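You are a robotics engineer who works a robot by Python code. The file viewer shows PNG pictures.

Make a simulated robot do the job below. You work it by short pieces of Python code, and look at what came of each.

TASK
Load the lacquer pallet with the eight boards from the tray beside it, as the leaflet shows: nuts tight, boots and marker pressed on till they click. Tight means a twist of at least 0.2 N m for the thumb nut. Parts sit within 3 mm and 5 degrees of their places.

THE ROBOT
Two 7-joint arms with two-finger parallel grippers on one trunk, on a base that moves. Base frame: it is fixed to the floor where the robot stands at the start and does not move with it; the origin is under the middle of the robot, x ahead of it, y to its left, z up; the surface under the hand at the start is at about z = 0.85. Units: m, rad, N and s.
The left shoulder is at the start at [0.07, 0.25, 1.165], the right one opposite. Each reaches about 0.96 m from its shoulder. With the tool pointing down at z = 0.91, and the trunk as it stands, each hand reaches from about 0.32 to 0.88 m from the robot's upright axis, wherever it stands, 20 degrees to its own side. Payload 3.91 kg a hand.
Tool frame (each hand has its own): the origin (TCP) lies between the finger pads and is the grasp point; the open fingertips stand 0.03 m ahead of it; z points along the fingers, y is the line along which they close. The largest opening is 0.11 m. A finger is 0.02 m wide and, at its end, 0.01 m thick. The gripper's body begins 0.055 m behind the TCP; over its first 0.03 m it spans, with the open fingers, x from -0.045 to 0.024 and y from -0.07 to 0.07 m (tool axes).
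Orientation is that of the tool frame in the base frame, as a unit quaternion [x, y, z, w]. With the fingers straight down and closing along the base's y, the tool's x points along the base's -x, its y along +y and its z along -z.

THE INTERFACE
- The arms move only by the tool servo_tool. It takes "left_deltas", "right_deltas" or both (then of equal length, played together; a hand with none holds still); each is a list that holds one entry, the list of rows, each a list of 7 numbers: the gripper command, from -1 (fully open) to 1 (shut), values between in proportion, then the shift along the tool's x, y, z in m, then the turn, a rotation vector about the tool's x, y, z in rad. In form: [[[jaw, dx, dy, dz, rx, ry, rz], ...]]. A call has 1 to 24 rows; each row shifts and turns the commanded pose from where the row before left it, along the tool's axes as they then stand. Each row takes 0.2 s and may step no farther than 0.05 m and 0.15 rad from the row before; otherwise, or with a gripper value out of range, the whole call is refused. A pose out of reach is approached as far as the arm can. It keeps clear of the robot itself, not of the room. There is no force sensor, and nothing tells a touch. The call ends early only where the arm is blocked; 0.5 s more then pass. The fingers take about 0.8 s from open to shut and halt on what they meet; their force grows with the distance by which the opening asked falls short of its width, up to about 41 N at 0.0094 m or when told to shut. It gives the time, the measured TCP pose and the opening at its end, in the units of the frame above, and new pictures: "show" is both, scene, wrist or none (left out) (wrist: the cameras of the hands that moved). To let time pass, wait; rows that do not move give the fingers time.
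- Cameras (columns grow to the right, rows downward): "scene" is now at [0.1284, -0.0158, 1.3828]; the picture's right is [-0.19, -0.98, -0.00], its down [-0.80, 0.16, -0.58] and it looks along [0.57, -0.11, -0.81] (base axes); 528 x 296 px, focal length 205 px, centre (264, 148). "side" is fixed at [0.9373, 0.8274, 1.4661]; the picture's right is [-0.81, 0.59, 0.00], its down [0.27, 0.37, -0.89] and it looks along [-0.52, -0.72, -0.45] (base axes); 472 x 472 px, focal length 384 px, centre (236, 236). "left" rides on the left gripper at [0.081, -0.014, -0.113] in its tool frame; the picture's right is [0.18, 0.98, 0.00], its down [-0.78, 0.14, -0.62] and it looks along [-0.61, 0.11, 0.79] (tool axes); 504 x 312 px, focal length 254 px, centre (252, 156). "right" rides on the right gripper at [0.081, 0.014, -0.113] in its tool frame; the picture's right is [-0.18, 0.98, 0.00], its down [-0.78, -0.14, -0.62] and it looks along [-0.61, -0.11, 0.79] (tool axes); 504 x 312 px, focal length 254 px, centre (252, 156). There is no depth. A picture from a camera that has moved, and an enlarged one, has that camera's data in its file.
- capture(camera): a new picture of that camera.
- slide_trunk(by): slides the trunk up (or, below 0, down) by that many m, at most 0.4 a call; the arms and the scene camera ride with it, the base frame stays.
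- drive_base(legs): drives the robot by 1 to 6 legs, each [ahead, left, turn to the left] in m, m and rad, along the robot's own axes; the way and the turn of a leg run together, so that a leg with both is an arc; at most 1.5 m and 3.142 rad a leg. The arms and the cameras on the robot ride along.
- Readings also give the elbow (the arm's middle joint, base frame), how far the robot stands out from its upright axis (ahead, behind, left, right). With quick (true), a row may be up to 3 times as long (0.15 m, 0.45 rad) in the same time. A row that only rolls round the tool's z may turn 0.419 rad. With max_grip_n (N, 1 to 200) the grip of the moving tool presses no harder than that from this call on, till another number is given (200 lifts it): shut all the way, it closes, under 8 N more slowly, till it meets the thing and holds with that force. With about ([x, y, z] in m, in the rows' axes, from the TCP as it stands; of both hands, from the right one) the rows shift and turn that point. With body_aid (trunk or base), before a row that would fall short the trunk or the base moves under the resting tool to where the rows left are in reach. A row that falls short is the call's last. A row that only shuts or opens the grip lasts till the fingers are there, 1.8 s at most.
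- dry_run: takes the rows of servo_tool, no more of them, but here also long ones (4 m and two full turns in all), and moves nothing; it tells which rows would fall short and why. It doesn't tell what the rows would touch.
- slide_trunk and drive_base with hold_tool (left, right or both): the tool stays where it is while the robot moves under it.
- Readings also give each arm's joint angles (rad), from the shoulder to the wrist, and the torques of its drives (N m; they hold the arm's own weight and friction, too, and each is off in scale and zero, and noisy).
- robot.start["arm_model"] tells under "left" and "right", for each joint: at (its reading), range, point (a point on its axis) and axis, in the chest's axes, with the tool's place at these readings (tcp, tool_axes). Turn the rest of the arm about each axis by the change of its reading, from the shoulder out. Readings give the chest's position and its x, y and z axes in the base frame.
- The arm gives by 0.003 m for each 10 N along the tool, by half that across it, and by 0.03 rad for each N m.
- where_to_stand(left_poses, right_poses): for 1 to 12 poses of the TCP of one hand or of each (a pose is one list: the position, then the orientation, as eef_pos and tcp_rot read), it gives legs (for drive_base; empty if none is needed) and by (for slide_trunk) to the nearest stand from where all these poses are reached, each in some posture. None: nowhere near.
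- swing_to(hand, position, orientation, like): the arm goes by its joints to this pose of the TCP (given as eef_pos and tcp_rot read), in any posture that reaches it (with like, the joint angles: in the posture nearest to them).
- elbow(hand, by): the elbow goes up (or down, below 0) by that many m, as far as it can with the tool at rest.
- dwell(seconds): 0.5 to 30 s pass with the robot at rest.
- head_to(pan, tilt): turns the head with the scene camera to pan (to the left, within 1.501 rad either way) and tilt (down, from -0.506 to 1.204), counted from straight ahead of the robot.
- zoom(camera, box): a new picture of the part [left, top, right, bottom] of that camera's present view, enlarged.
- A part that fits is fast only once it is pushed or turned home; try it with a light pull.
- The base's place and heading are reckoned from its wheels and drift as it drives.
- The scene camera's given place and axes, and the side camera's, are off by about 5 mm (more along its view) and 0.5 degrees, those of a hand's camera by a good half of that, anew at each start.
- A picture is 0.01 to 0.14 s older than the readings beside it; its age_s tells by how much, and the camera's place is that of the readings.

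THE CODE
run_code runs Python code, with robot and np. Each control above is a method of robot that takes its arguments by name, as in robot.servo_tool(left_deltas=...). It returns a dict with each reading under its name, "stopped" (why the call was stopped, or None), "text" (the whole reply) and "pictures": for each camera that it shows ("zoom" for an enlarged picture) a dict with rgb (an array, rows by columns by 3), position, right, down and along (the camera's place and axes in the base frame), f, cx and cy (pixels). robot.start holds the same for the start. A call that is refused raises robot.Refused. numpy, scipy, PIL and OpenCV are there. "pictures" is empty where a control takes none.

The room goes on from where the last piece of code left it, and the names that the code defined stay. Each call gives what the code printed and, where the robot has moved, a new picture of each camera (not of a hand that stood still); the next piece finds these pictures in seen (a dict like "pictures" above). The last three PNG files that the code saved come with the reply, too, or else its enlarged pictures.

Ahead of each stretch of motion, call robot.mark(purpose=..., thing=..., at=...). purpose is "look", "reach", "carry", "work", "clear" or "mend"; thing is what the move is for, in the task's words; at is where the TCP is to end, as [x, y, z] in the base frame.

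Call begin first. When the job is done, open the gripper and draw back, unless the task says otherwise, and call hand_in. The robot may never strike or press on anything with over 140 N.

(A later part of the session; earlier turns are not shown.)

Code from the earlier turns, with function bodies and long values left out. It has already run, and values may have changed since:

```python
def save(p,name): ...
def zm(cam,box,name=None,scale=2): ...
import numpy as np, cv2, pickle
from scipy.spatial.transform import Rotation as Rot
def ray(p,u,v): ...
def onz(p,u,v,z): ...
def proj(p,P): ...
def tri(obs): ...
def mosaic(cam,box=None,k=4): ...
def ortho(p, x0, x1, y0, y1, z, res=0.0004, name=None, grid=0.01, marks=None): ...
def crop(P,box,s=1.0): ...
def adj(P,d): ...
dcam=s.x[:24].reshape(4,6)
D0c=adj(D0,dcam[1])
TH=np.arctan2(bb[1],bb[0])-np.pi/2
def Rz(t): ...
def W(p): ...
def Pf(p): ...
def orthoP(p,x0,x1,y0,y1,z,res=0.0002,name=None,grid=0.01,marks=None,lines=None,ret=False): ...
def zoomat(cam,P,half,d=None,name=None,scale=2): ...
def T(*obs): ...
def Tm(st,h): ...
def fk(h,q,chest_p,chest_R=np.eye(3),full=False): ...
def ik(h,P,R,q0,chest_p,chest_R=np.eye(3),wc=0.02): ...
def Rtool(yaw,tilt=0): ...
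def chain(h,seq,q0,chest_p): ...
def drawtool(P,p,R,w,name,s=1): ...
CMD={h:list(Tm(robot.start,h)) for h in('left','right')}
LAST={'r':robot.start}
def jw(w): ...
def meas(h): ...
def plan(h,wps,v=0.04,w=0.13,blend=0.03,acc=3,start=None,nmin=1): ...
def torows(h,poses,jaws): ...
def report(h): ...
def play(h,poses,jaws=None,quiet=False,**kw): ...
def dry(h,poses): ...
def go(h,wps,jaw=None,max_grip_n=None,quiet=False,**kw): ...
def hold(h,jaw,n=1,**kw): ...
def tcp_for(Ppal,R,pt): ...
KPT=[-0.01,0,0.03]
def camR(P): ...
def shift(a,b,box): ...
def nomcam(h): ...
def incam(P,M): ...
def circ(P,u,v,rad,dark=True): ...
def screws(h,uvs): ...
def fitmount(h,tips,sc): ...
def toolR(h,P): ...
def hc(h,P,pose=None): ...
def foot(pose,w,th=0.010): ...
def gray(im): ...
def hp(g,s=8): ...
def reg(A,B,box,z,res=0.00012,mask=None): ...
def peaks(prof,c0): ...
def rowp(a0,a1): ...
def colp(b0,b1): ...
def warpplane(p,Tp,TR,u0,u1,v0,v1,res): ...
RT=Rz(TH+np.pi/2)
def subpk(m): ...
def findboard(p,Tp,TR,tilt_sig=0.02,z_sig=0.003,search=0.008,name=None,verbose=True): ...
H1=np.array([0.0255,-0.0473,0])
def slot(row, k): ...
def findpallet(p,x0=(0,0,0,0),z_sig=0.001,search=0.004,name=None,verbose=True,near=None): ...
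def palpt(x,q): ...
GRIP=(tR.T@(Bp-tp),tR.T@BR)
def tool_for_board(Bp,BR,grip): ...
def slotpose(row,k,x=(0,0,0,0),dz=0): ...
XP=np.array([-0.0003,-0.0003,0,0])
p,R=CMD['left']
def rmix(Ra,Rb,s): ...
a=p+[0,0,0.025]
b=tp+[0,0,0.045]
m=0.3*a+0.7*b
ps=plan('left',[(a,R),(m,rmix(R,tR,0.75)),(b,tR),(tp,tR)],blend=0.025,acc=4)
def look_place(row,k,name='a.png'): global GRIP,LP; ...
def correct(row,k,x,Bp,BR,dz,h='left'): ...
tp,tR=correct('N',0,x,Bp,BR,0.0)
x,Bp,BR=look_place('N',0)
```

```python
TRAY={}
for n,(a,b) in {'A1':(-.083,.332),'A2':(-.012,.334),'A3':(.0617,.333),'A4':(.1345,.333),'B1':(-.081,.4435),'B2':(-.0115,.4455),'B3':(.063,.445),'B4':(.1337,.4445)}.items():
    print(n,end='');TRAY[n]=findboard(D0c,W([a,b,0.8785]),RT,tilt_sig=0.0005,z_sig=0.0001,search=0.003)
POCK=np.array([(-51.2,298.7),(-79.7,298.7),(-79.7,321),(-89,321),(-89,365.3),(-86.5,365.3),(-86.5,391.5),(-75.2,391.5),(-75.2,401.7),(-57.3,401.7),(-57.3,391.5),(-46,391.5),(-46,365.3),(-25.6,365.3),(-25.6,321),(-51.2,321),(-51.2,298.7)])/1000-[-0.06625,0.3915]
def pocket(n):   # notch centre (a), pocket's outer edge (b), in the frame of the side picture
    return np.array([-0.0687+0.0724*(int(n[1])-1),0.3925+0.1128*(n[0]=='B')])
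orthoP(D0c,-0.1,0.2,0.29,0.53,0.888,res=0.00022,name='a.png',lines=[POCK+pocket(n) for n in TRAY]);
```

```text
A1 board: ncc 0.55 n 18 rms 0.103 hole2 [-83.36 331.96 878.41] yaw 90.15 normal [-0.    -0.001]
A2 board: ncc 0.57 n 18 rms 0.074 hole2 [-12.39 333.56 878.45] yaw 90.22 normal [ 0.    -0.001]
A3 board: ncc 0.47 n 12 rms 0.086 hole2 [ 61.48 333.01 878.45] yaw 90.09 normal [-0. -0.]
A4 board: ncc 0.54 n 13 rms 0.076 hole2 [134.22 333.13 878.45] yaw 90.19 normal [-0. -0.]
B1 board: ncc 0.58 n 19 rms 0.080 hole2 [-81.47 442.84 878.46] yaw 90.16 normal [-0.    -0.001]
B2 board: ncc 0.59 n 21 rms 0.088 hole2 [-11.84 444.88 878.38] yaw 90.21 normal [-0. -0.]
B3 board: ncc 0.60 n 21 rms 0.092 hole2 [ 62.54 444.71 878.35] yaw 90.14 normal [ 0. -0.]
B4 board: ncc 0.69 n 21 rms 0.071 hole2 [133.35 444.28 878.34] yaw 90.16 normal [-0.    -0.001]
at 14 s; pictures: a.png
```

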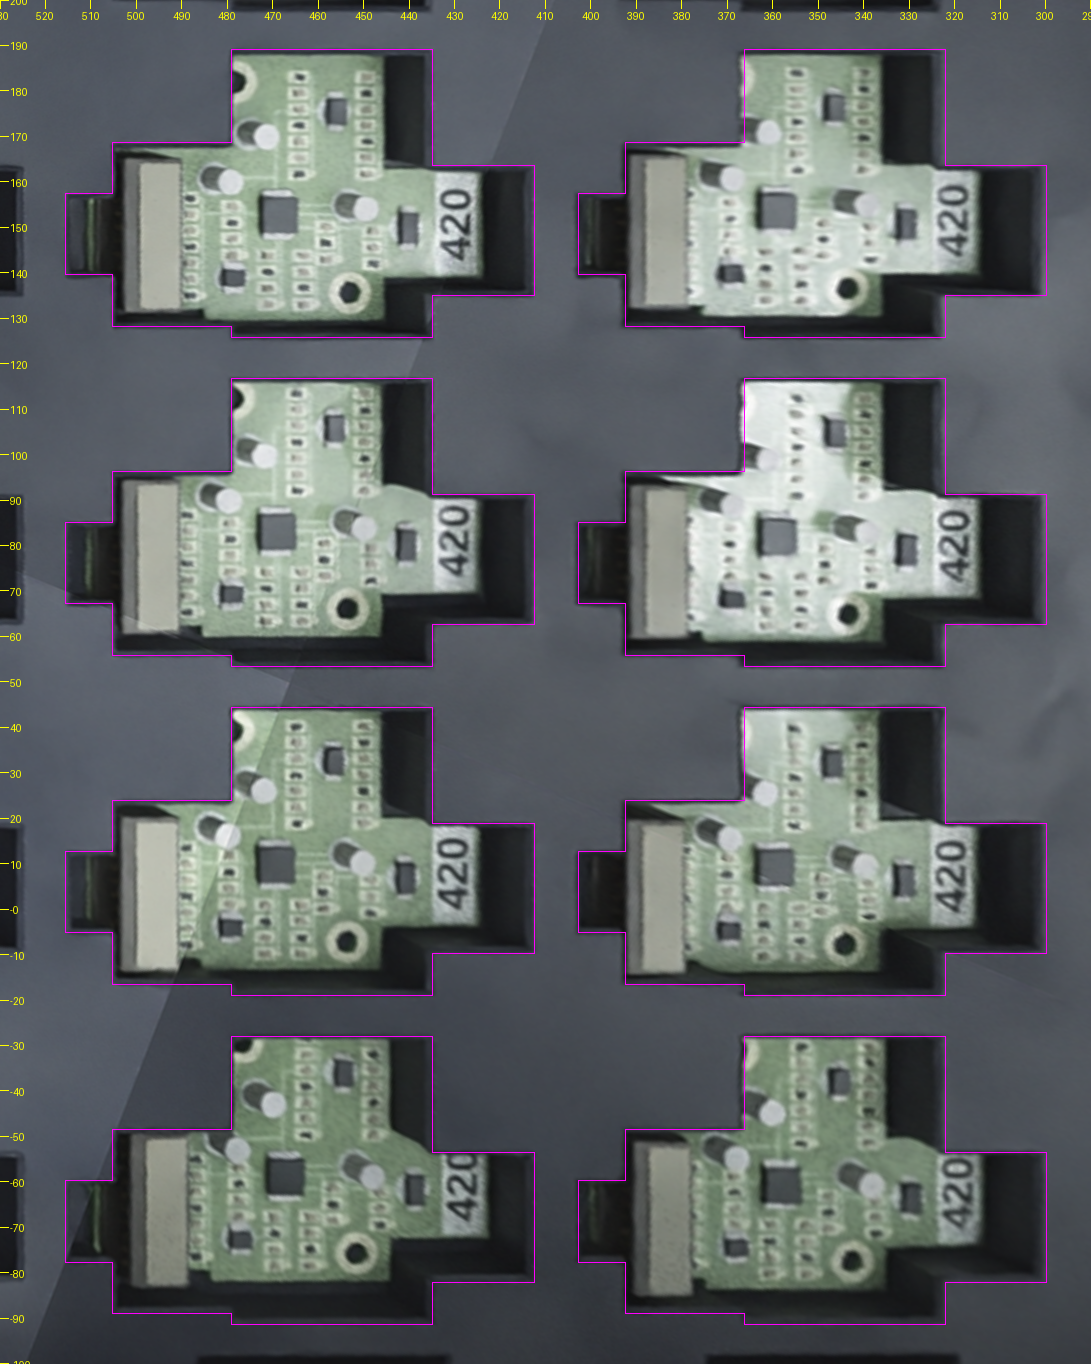

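```python
OPEN=0.0168
TOFF=np.array([0.002,-0.0015])    # commanded frame minus side-picture frame, at the tray
def pick_goal(n,hole2,yaw,dz=0,gap=0.0009,wopen=OPEN+0.0004,byaw=0):
    """tool pose whose fingertip corners straddle the connector; hole2 in the pallet frame"""
    off=Pf(TRAY[n][0])[:2]-pocket(n)
    a0=hole2[0]-off[0]; c=-1 if yaw==0 else 1
    K=[a0-0.0037*c,hole2[1]+0.0576+gap-wopen/2,hole2[2]+0.003+dz]
    R=Rtool(yaw+byaw,30);return tcp_for(K,R,KPT),R
def release_and_reach(n,yaw):
    p,R=CMD['left']
    robot.mark(purpose='clear',thing='board',at=list(p+[0,0,0.03]))
    hold('left',jw(OPEN),quiet=True)
    h2=Pf(TRAY[n][0]);h2[:2]+=TOFF;h2[2]=0.8785
    tp,tR=pick_goal(n,h2,yaw,dz=0.0065+0.012)
    a=p+[0,0,0.05];b=tp+[0,0,0.04]
    m=0.7*a+0.3*b;m[2]=max(a[2],b[2])+0.01
    ps=plan('left',[(a,R),(m,rmix(R,tR,0.3)),(b,tR),(tp,tR)],blend=0.025,acc=4)
    d=dry('left',ps);print(len(ps),d)
    assert d.startswith('every')
    robot.mark(purpose='reach',thing='board',at=list(tp))
    play('left',ps)
    return look_pick(n,h2)
def look_pick(n,h2,name='a.png'):
    global LP
    LP=P=hc('left',mosaic('left',[110,10,410,200],k=5))
    Bp,BR=findboard(P,W(h2),RT,tilt_sig=0.002,z_sig=0.003,search=0.005)
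    h2=Pf(Bp);off=Pf(TRAY[n][0])[:2]-pocket(n)-[0,0.0003];pk=h2[:2]-off
    orthoP(P,pk[0]-0.04,pk[0]+0.05,pk[1]-0.1,pk[1]+0.035,h2[2]+0.0095,res=0.00013,name=name,lines=[POCK+pk]+foot(P['tool'],LAST['r']['left_grip_width']))
    print(' cam given-cmd',np.round((P['given']-P['position'])@Rz(TH)*1000,1))
    return h2
h2=release_and_reach('B1',0)
g3=zoomat('scene',W([-0.06,0.1,0.87]),35,dcam[0],'b.png',2)
```

```text
18 every row is in reach
t18.7 left tcp(P) [-57.1 493.7 931.4] err(P,mm) [-0.45  2.45  0.42] rot [-0.0037 -0.0033 -0.0088] w 0.0173 q [ 1.65  1.08 -1.85  1.64 -1.4   1.85 -2.86] 
 board: ncc 0.76 n 20 rms 0.026 hole2 [-79.22 440.   877.57] yaw 89.91 normal [-0.    -0.001]
 cam given-cmd [-1.1  3.5  0.7]
at 19 s; pictures: scene, left, side, a.png, b.png
```

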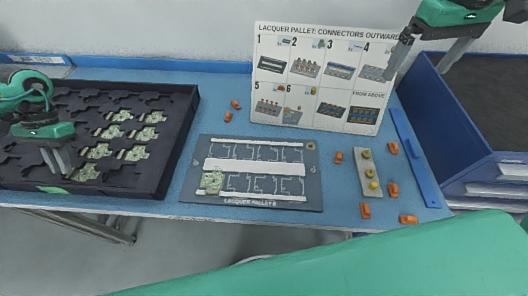

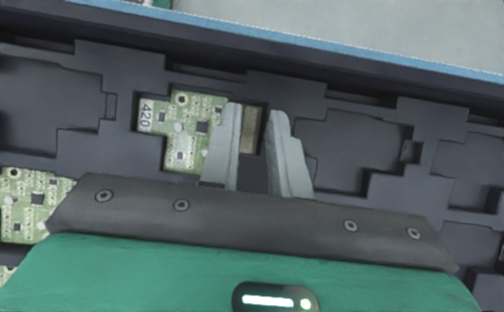

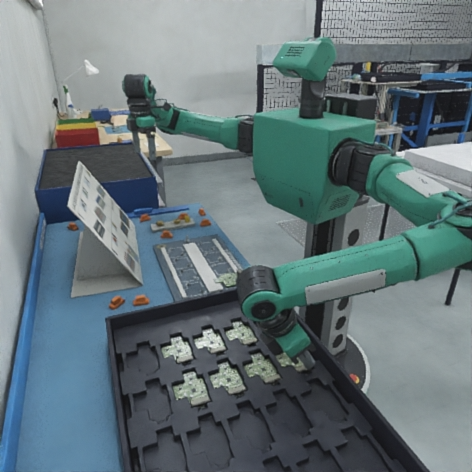

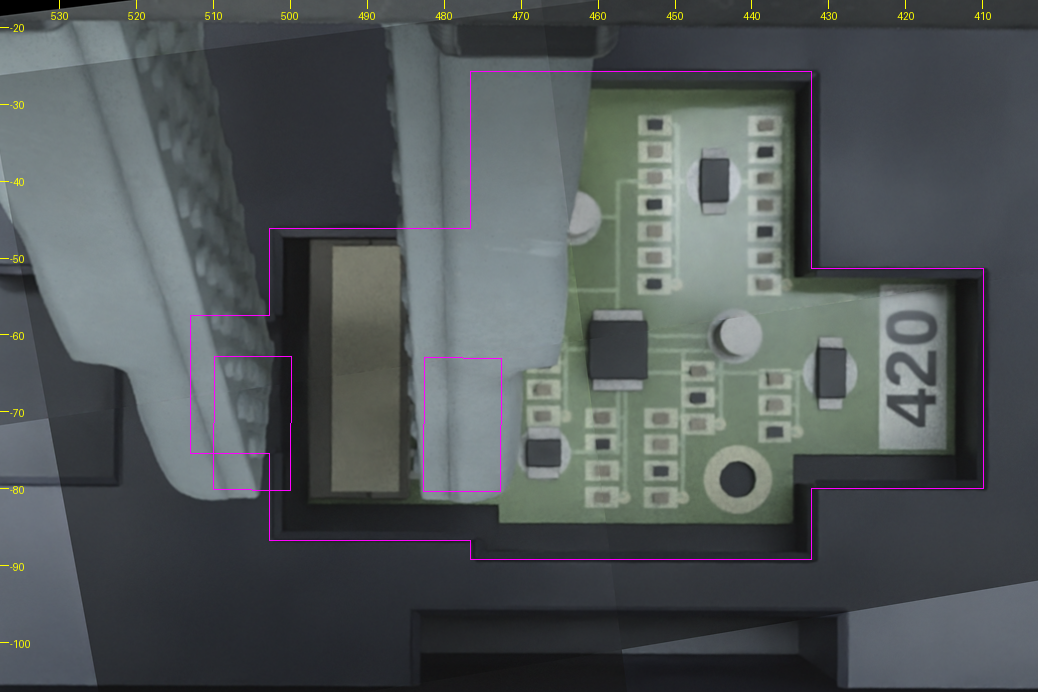

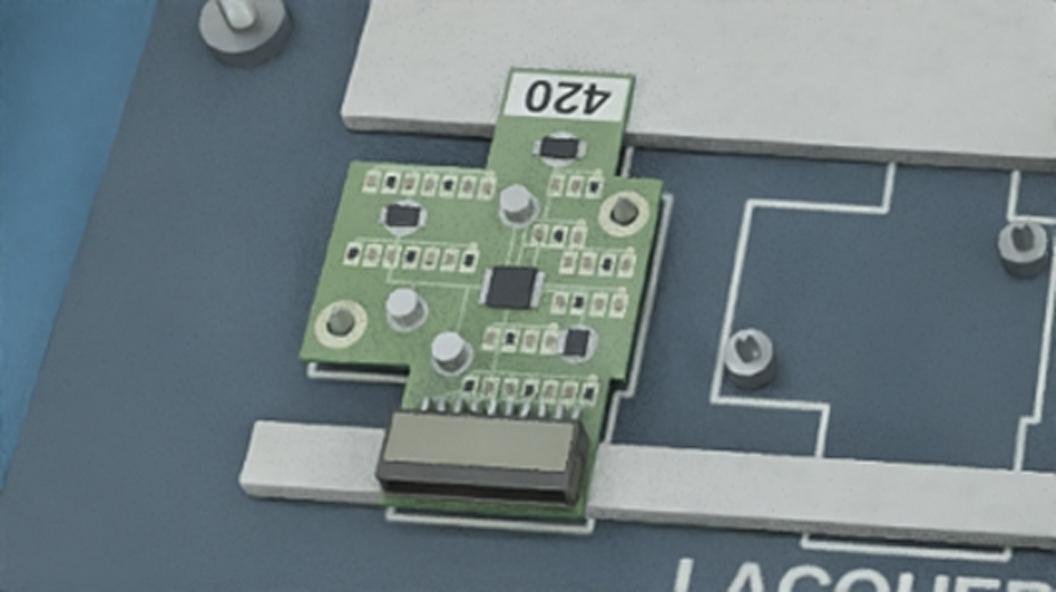

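```python
def grab(n,h2,yaw,gap):
    global GRIP,LP
    wo=LAST['r']['left_grip_width']
    tp,tR=pick_goal(n,h2,yaw,gap=gap,wopen=wo)
    robot.mark(purpose='reach',thing='board',at=list(tp))
    go('left',[(tp+[0,0,0.012],tR),(tp,tR)],v=0.007,blend=0.004,acc=2)
    LP=P=hc('left',mosaic('left',[110,10,330,200],k=4))
    Bp,BR=findboard(P,W(h2),RT,tilt_sig=0.002,z_sig=0.003,search=0.003)
    p,R=P['tool'];K=Pf(p+R@KPT);b=Pf(Bp)
    depth=b[2]+0.009-K[2];cen=b[1]+0.0511-K[1]
    print(' depth %.1f  off centre %.1f'%(depth*1000,cen*1000))
    assert depth>0.004,'not deep enough'
    hold('left',1.0,max_grip_n=20,quiet=True)
    w=LAST['r']['left_grip_width'];print(' width',w);assert 0.0105<w<0.0135
    GRIP=(R.T@(Bp-p-W([0,cen,0])+W([0,0,0])),R.T@BR)
def carry(row,k,hover=0.011):
    global GRIP
    tp,tR=tool_for_board(*slotpose(row,k,XP,hover),GRIP)
    p,R=CMD['left']
    a=p+[0,0,0.065];b=tp+[0,0,0.045]
    m=W([Pf(b)[0]*0.7+Pf(a)[0]*0.3,max(0.16,Pf(b)[1]+0.07),a[2]+0.008])
    s=np.linalg.norm(m-a)/(np.linalg.norm(m-a)+np.linalg.norm(b-m))
    up=plan('left',[(p+[0,0,0.016],R)],v=0.01,acc=2)[:-1]
    ps=up+plan('left',[(a,R),(m,rmix(R,tR,min(0.85,s+0.1))),(b,tR),(tp,tR)],blend=0.022,acc=3.5,start=up[-1])
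    d=dry('left',ps);print(len(ps),d);assert d.startswith('every')
    robot.mark(purpose='carry',thing='board',at=list(tp))
    play('left',ps)
    assert LAST['r']['left_grip_width']>0.0105
    return look_place(row,k)
XP=np.array([0.0012,-0.0027,-0.003,0])
grab('B1',h2,0,0.0018)
x,Bp,BR=carry('N',1)
```

```text
t20.0 left tcp(P) [-56.  493.  912.4] err(P,mm) [0.43 2.21 0.84] rot [-0.0032 -0.0032 -0.0068] w 0.0173 q [ 1.61  1.08 -1.86  1.63 -1.42  1.82 -2.86] 
 board: ncc 0.76 n 20 rms 0.027 hole2 [-79.79 440.33 876.97] yaw 89.95 normal [0. 0.]
 depth 5.4  off centre 0.8
 width 0.0119
22 every row is in reach
t26.0 left tcp(P) [-90.5  34.9 913.7] err(P,mm) [-3.06  0.65  1.5 ] rot [-0.0036 -0.0027 -0.0028] w 0.0118 q [ 1.67  0.6  -1.95  2.31 -1.66  0.76 -0.17] 
 board: ncc 0.74 n 21 rms 0.023 hole2 [-36.22  10.62 877.75] yaw 179.58 normal [-0.001  0.005]
 pallet: n 112 inl 113 (a-lines 40) med 0.028 da,db [ 3.19 -2.39] yaw -0.11 dz -1.30
 to go: hole2 [  1.89   0.47 -12.45] hole1 [  1.63   0.33 -12.17]; cam given-cmd [-5.1  2.   1.4]
at 26 s; pictures: scene, left, side, a.png
```

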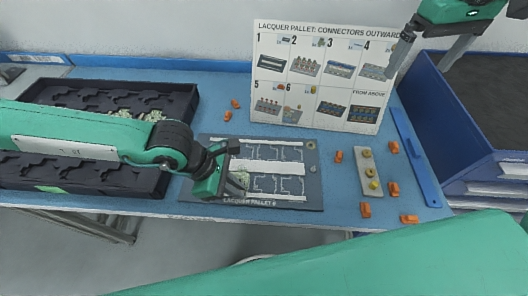

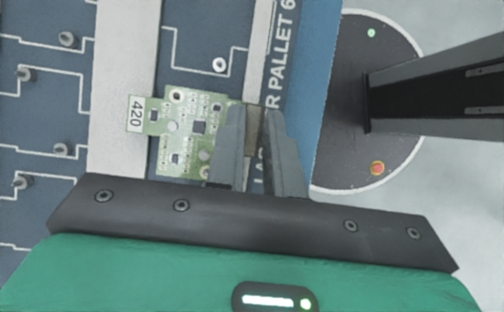

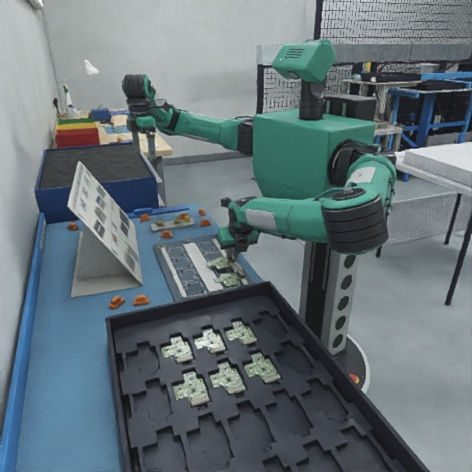

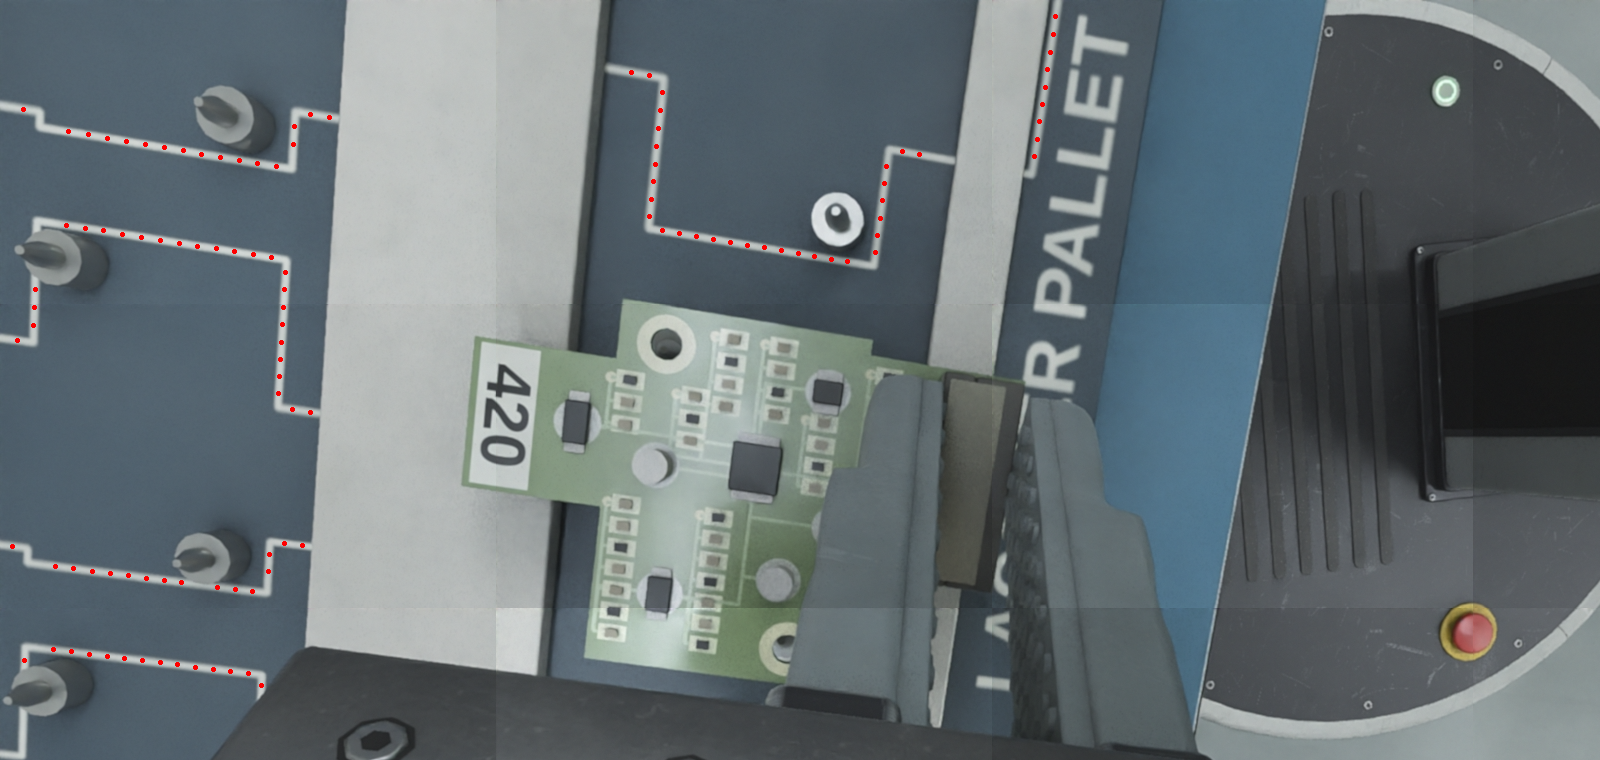

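```python
def seat(row,k,x,Bp,BR,look=None):
    look=look or look_place
    t1,tR=correct(row,k,x,Bp,BR,0.008);t0,_=correct(row,k,x,Bp,BR,0.0)
    robot.mark(purpose='carry',thing='board',at=list(t0))
    go('left',[(t1,tR),(t0,tR)],v=0.003,blend=0.001,acc=1.5)
    x,Bp,BR=look(row,k,'b.png')
    Sp,SR=slotpose(row,k,x);e2=Sp-Bp;e1=Sp+SR@H1-Bp-BR@H1
    ok=max(np.linalg.norm(e2[:2]),np.linalg.norm(e1[:2]))<0.0008 and min(e1[2],e2[2])>-0.0017
    print(' seated',ok);return ok,x,Bp,BR
ok,x,Bp,BR=seat('N',1,x,Bp,BR)
if ok:
    TOFF=np.array([0.002,-0.0025]);h2=release_and_reach('B2',0)
```

```text
t27.5 left tcp(P) [-88.6  34.7 901.5] err(P,mm) [-2.9   0.25  1.61] rot [ 0.0008 -0.0016 -0.001 ] w 0.0118 q [ 1.65  0.59 -1.96  2.3  -1.69  0.75 -0.15] 
 board: ncc 0.77 n 20 rms 0.025 hole2 [-34.33  11.28 865.33] yaw 179.97 normal [-0.     0.003]
 pallet: n 105 inl 98 (a-lines 37) med 0.023 da,db [ 2.46 -1.87] yaw -0.23 dz -1.20
 to go: hole2 [-0.71  0.4   0.07] hole1 [-0.54  0.49  0.22]; cam given-cmd [-4.9  1.1  1.8]
 seated False
at 28 s; pictures: scene, left, side, b.png
```

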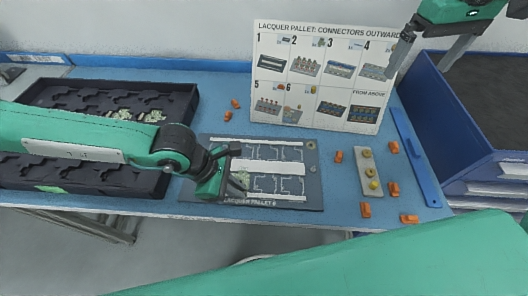

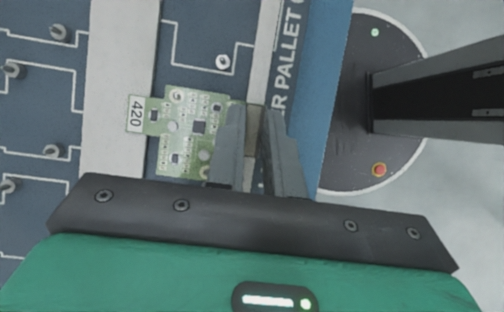

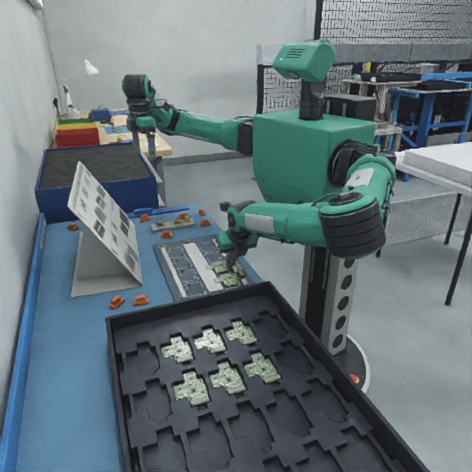

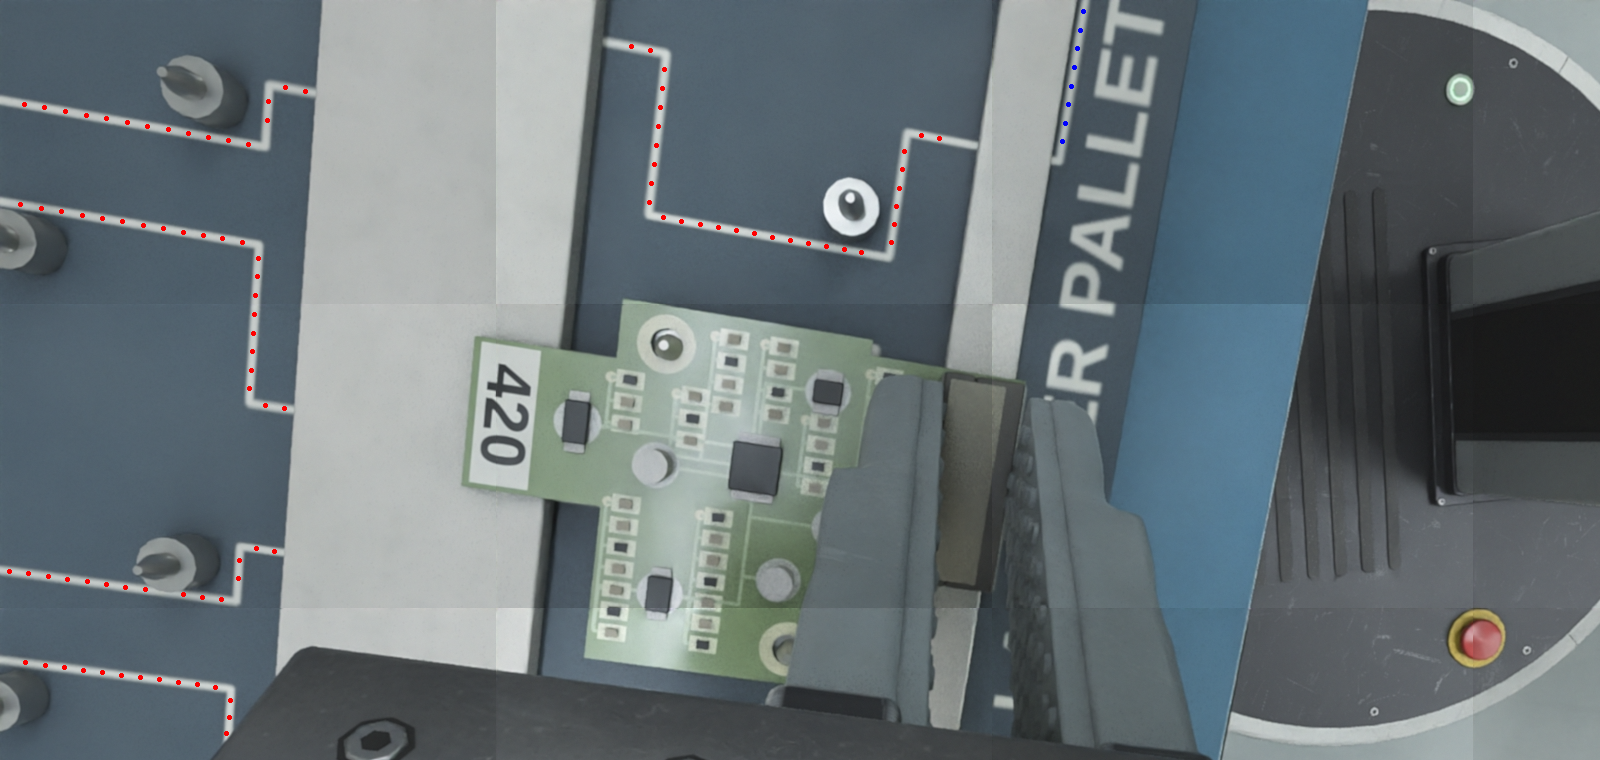

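```python
TOFF=np.array([0.002,-0.0025]);h2=release_and_reach('B2',0)
g3=zoomat('scene',W([-0.06,0.06,0.87]),40,dcam[0],'b.png',2)
```

```text
18 every row is in reach
t32.3 left tcp(P) [ 15.3 492.7 932.8] err(P,mm) [-0.43  0.46  1.82] rot [-0.0015 -0.0035 -0.0008] w 0.0172 q [ 1.64  0.9  -1.86  1.39 -1.38  1.86 -2.93] 
 board: ncc 0.76 n 19 rms 0.023 hole2 [-10.25 442.68 876.47] yaw 89.95 normal [ 0. -0.]
 cam given-cmd [-0.2  2.5  1.9]
at 32 s; pictures: scene, left, side, a.png, b.png
```

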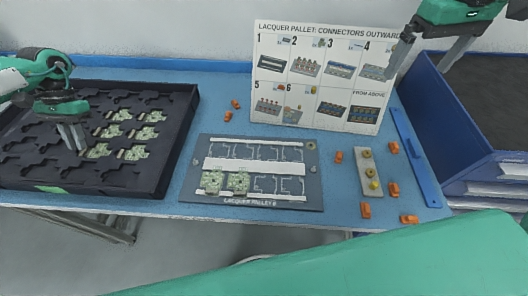

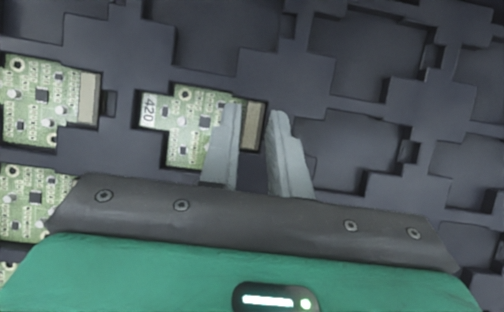

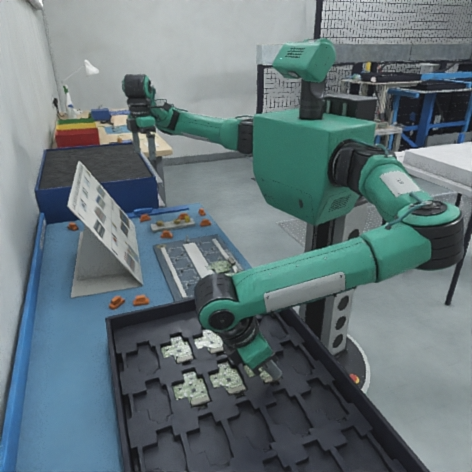

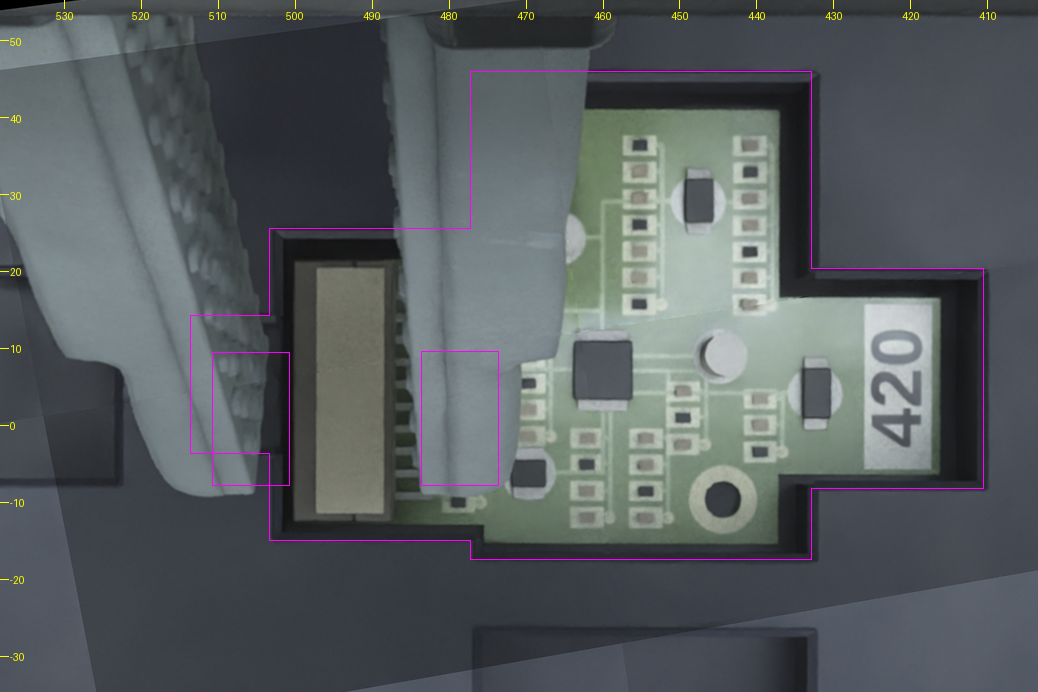

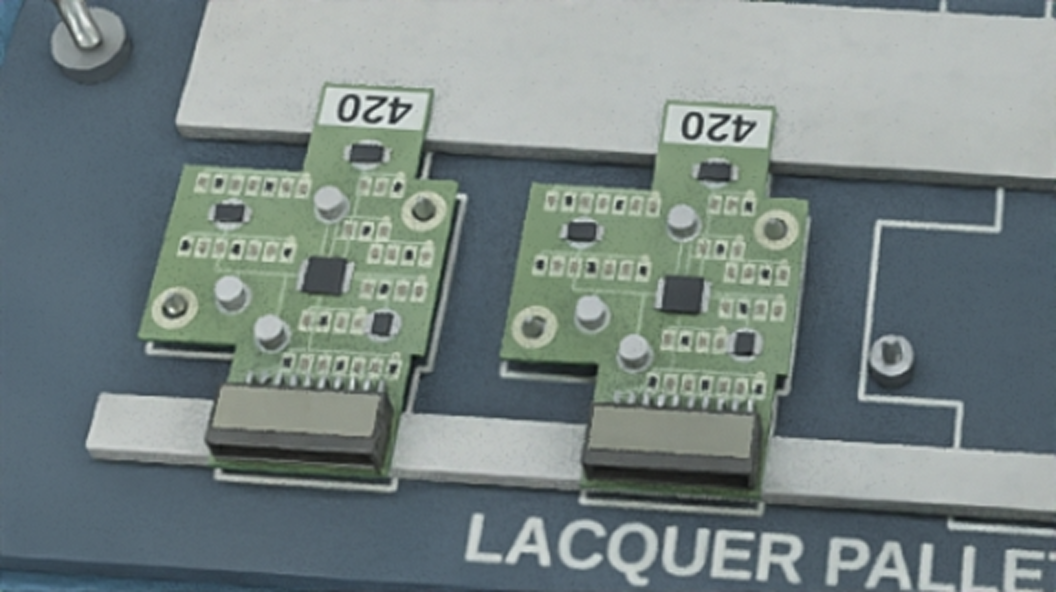

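```python
XP=np.array([0.0025,-0.002,-0.003,-0.001])
grab('B2',h2,0,0.001)
x,Bp,BR=carry('N',2)
```

```text
t33.5 left tcp(P) [ 15.6 493.5 912.7] err(P,mm) [0.28 0.87 2.25] rot [-0.0015 -0.0035 -0.0008] w 0.0172 q [ 1.61  0.9  -1.86  1.38 -1.39  1.83 -2.93] 
 board: ncc 0.80 n 20 rms 0.028 hole2 [-10.48 443.01 876.11] yaw 89.94 normal [-0. -0.]
 depth 5.7  off centre 1.5
 width 0.012
23 every row is in reach
t39.7 left tcp(P) [-89.7 -35.1 911.4] err(P,mm) [-3.36  1.72  0.48] rot [-0.0009  0.0057 -0.0012] w 0.0119 q [ 1.7   0.36 -1.96  2.25 -1.74  0.71  0.08] 
 board: ncc 0.73 n 22 rms 0.034 hole2 [-35.22 -62.28 876.57] yaw -179.96 normal [ 0.004 -0.   ]
 pallet: n 111 inl 105 (a-lines 40) med 0.028 da,db [ 2.81 -1.91] yaw -0.15 dz -0.84
 to go: hole2 [  0.32  -0.33 -10.8 ] hole1 [  0.47  -0.24 -10.91]; cam given-cmd [-4.4  1.2  1.7]
at 40 s; pictures: scene, left, side, a.png
```

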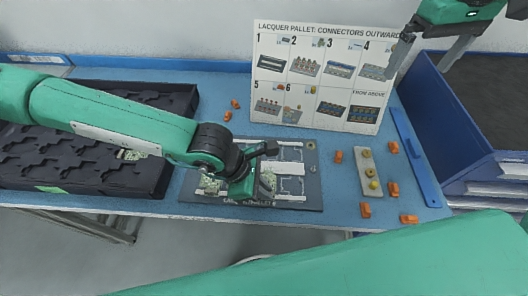

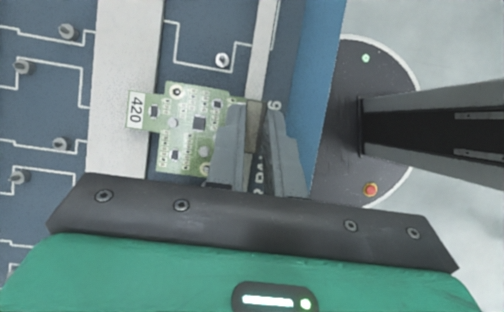

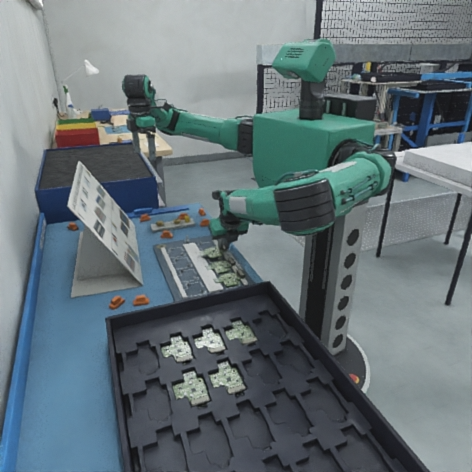

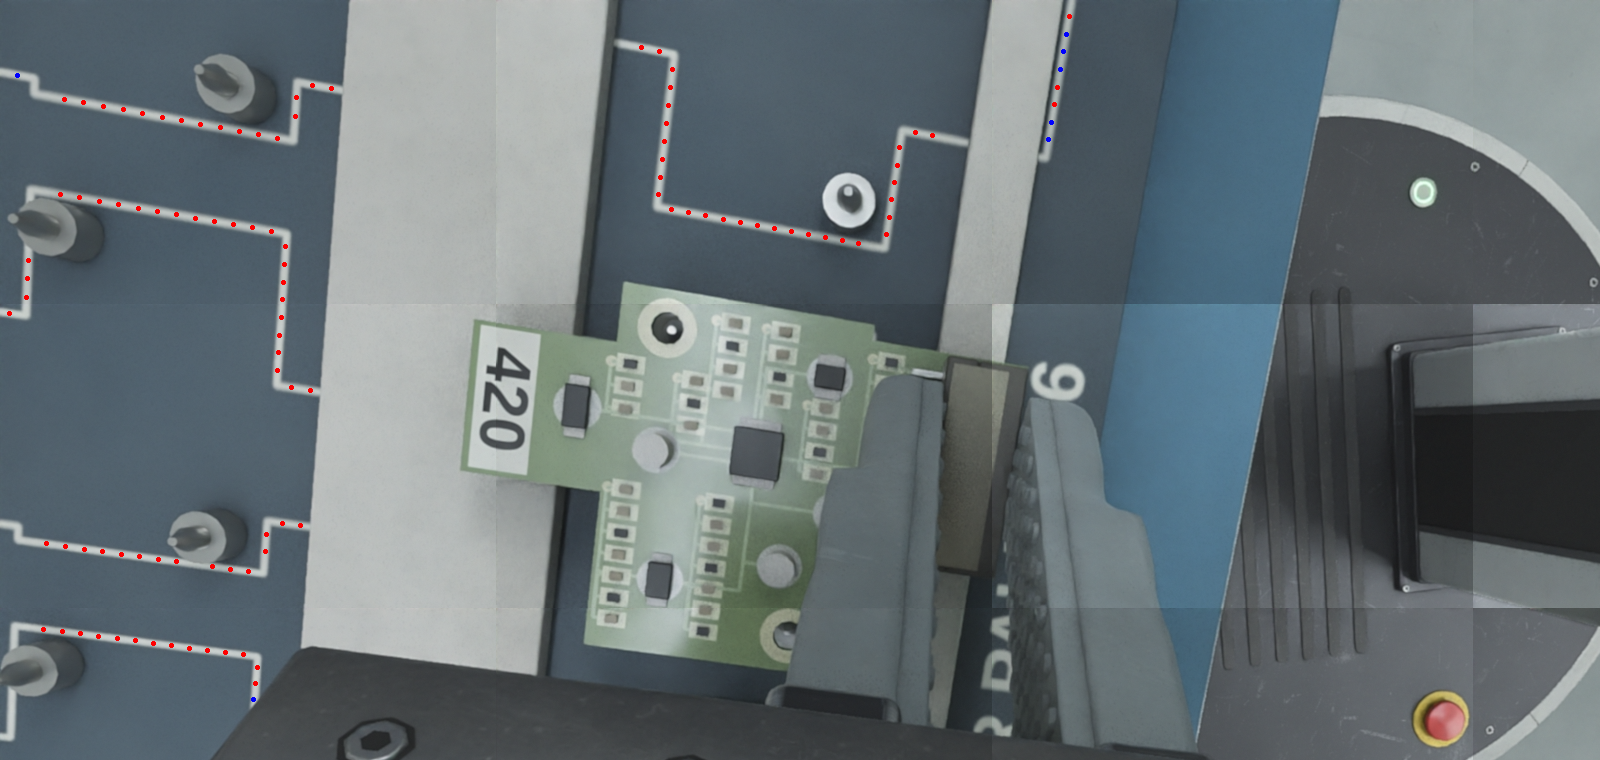

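```python
def seat(row,k,x,Bp,BR,look=None):
    look=look or look_place
    t1,tR=correct(row,k,x,Bp,BR,0.008);t0,_=correct(row,k,x,Bp,BR,0.0)
    robot.mark(purpose='carry',thing='board',at=list(t0))
    go('left',[(t1,tR),(t0,tR)],v=0.003,blend=0.001,acc=1.5)
    x,Bp,BR=look(row,k,'b.png')
    Sp,SR=slotpose(row,k,x);e2=Sp-Bp;e1=Sp+SR@H1-Bp-BR@H1
    ok=max(np.linalg.norm(e2[:2]),np.linalg.norm(e1[:2]))<0.0011 and min(e1[2],e2[2])>-0.0015
    print(' seated',ok);return ok,x,Bp,BR
ok,x,Bp,BR=seat('N',2,x,Bp,BR)
if ok:
    TOFF=np.array([0.0018,-0.002]);h2=release_and_reach('A2',0)
```

```text
t41.0 left tcp(P) [-89.1 -36.2 902.3] err(P,mm) [-3.14  0.7   2.24] rot [ 0.0039 -0.0023 -0.0032] w 0.0119 q [ 1.68  0.36 -1.97  2.24 -1.77  0.71  0.08] 
 board: ncc 0.76 n 22 rms 0.034 hole2 [-34.63 -62.55 866.04] yaw 179.81 normal [-0.007 -0.004]
 pallet: n 105 inl 99 (a-lines 36) med 0.020 da,db [ 2.47 -1.44] yaw -0.19 dz -1.66
 to go: hole2 [-0.65  0.43 -1.1 ] hole1 [-0.65  0.43 -1.11]; cam given-cmd [-4.6  0.5  2.7]
 seated True
18 every row is in reach
t46.1 left tcp(P) [ 14.1 382.1 929.9] err(P,mm) [-1.48  0.67 -1.08] rot [-0.006   0.0003  0.0001] w 0.0169 q [ 1.64  0.83 -1.84  1.58 -1.29  1.81 -2.66] 
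 board: ncc 0.81 n 20 rms 0.024 hole2 [ -8.94 329.67 877.27] yaw 90.09 normal [ 0.    -0.001]
 cam given-cmd [-2.8  2.3 -0.5]
at 46 s; pictures: scene, left, side, b.png, a.png
```

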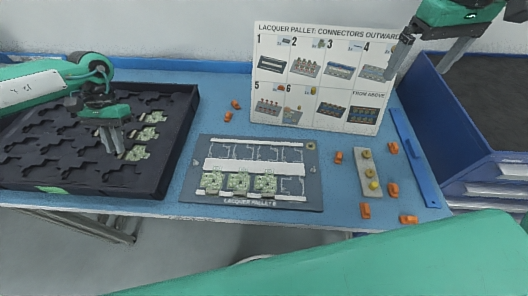

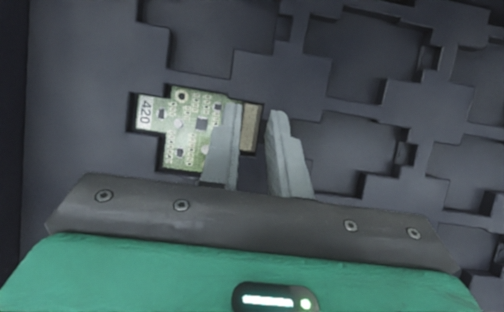

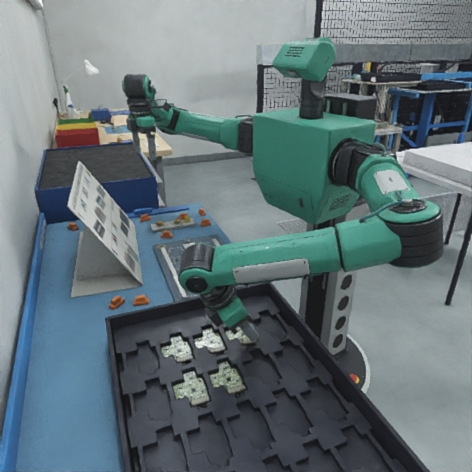

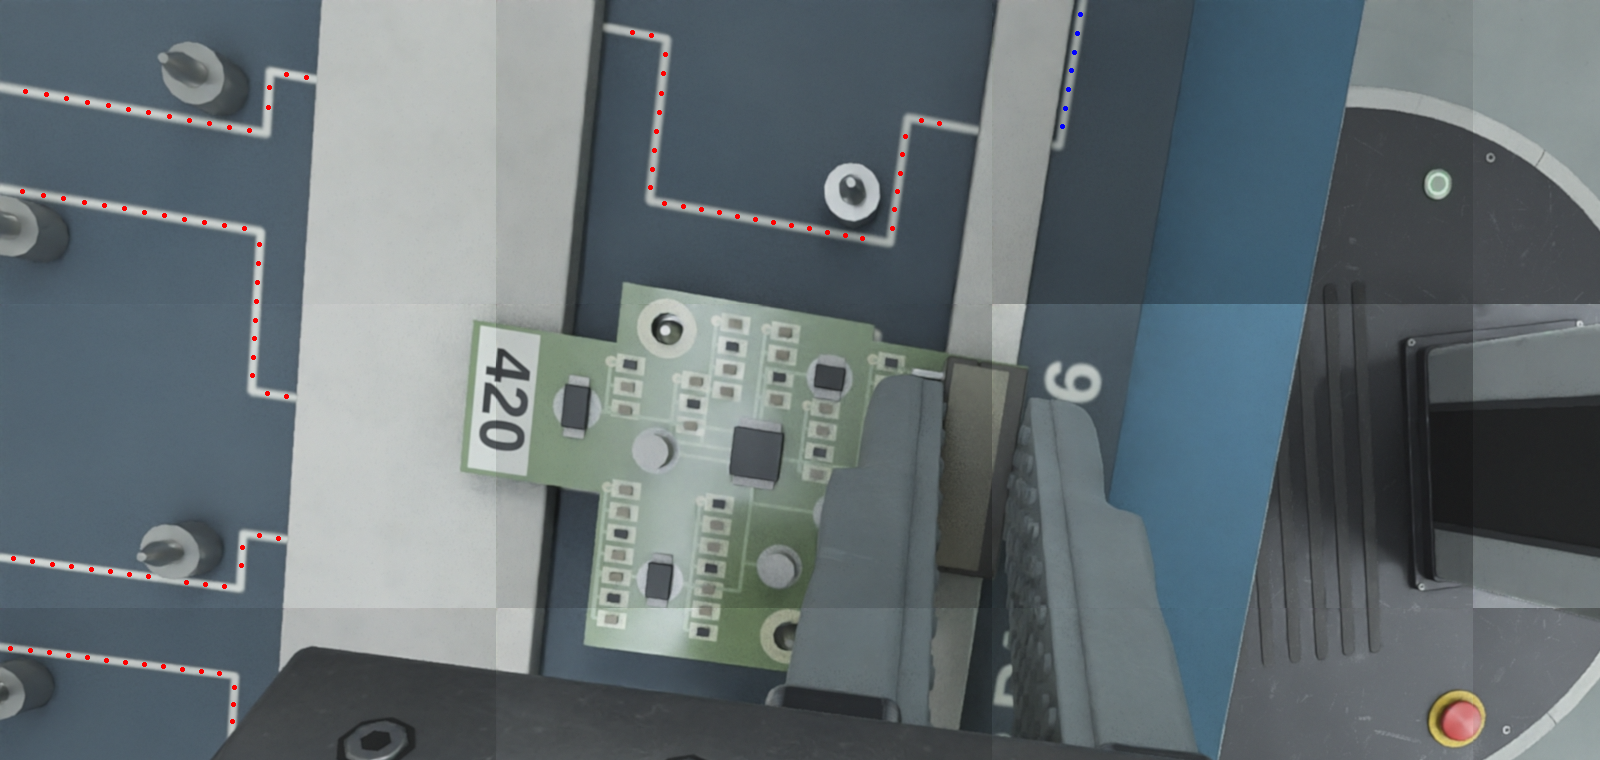

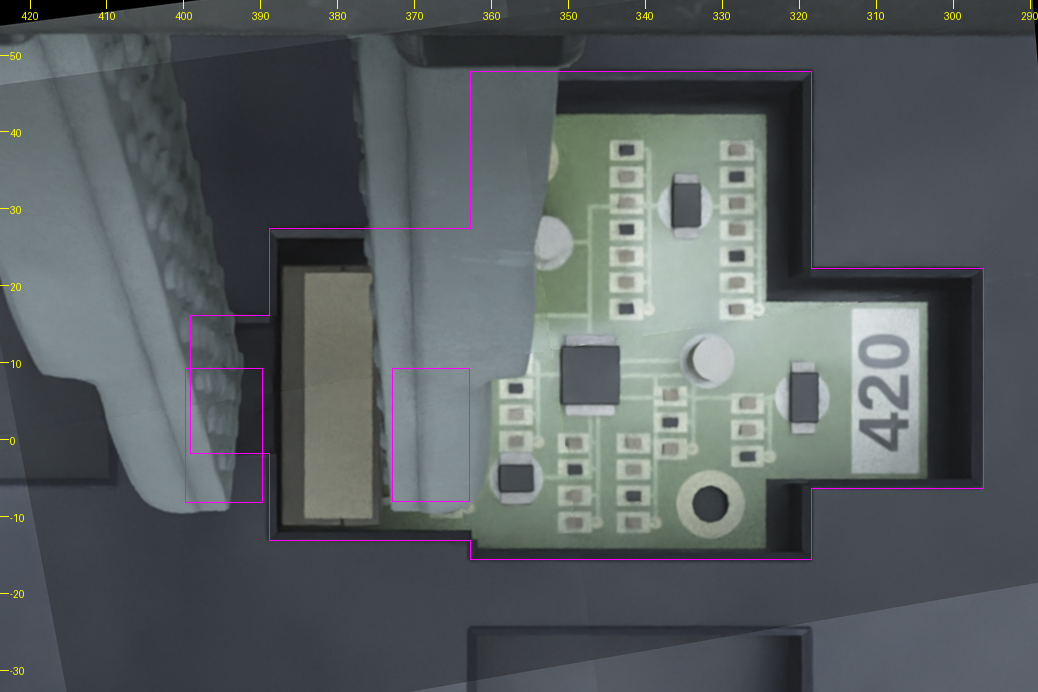

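```python
XP=np.array([0.0024,-0.0013,-0.003,-0.0015])
grab('A2',h2,0,0.0008)
x,Bp,BR=carry('N',3)
```

```text
t47.5 left tcp(P) [ 16.8 379.8 911.4] err(P,mm) [-0.43  0.13  0.15] rot [-0.0045  0.0005 -0.0024] w 0.0169 q [ 1.6   0.81 -1.84  1.57 -1.31  1.78 -2.66] 
 board: ncc 0.83 n 21 rms 0.032 hole2 [-10.   330.21 876.93] yaw 90.01 normal [-0. -0.]
 depth 5.7  off centre 1.8
 width 0.012
22 every row is in reach
t53.6 left tcp(P) [ -90.1 -106.8  911.9] err(P,mm) [-3.39  2.01  1.51] rot [-0.0009 -0.003  -0.0029] w 0.0119 q [ 1.72  0.15 -1.96  2.16 -1.8   0.67  0.25] 
 board: ncc 0.74 n 23 rms 0.031 hole2 [ -35.47 -136.33  876.24] yaw 179.49 normal [-0.005  0.006]
 pallet: n 58 inl 57 (a-lines 17) med 0.013 da,db [ 3.   -2.79] yaw -0.22 dz -1.23
 to go: hole2 [  0.39  -1.32 -10.88] hole1 [  0.15  -1.44 -10.49]; cam given-cmd [-5.2  3.2  1.5]
at 54 s; pictures: scene, left, side, a.png
```

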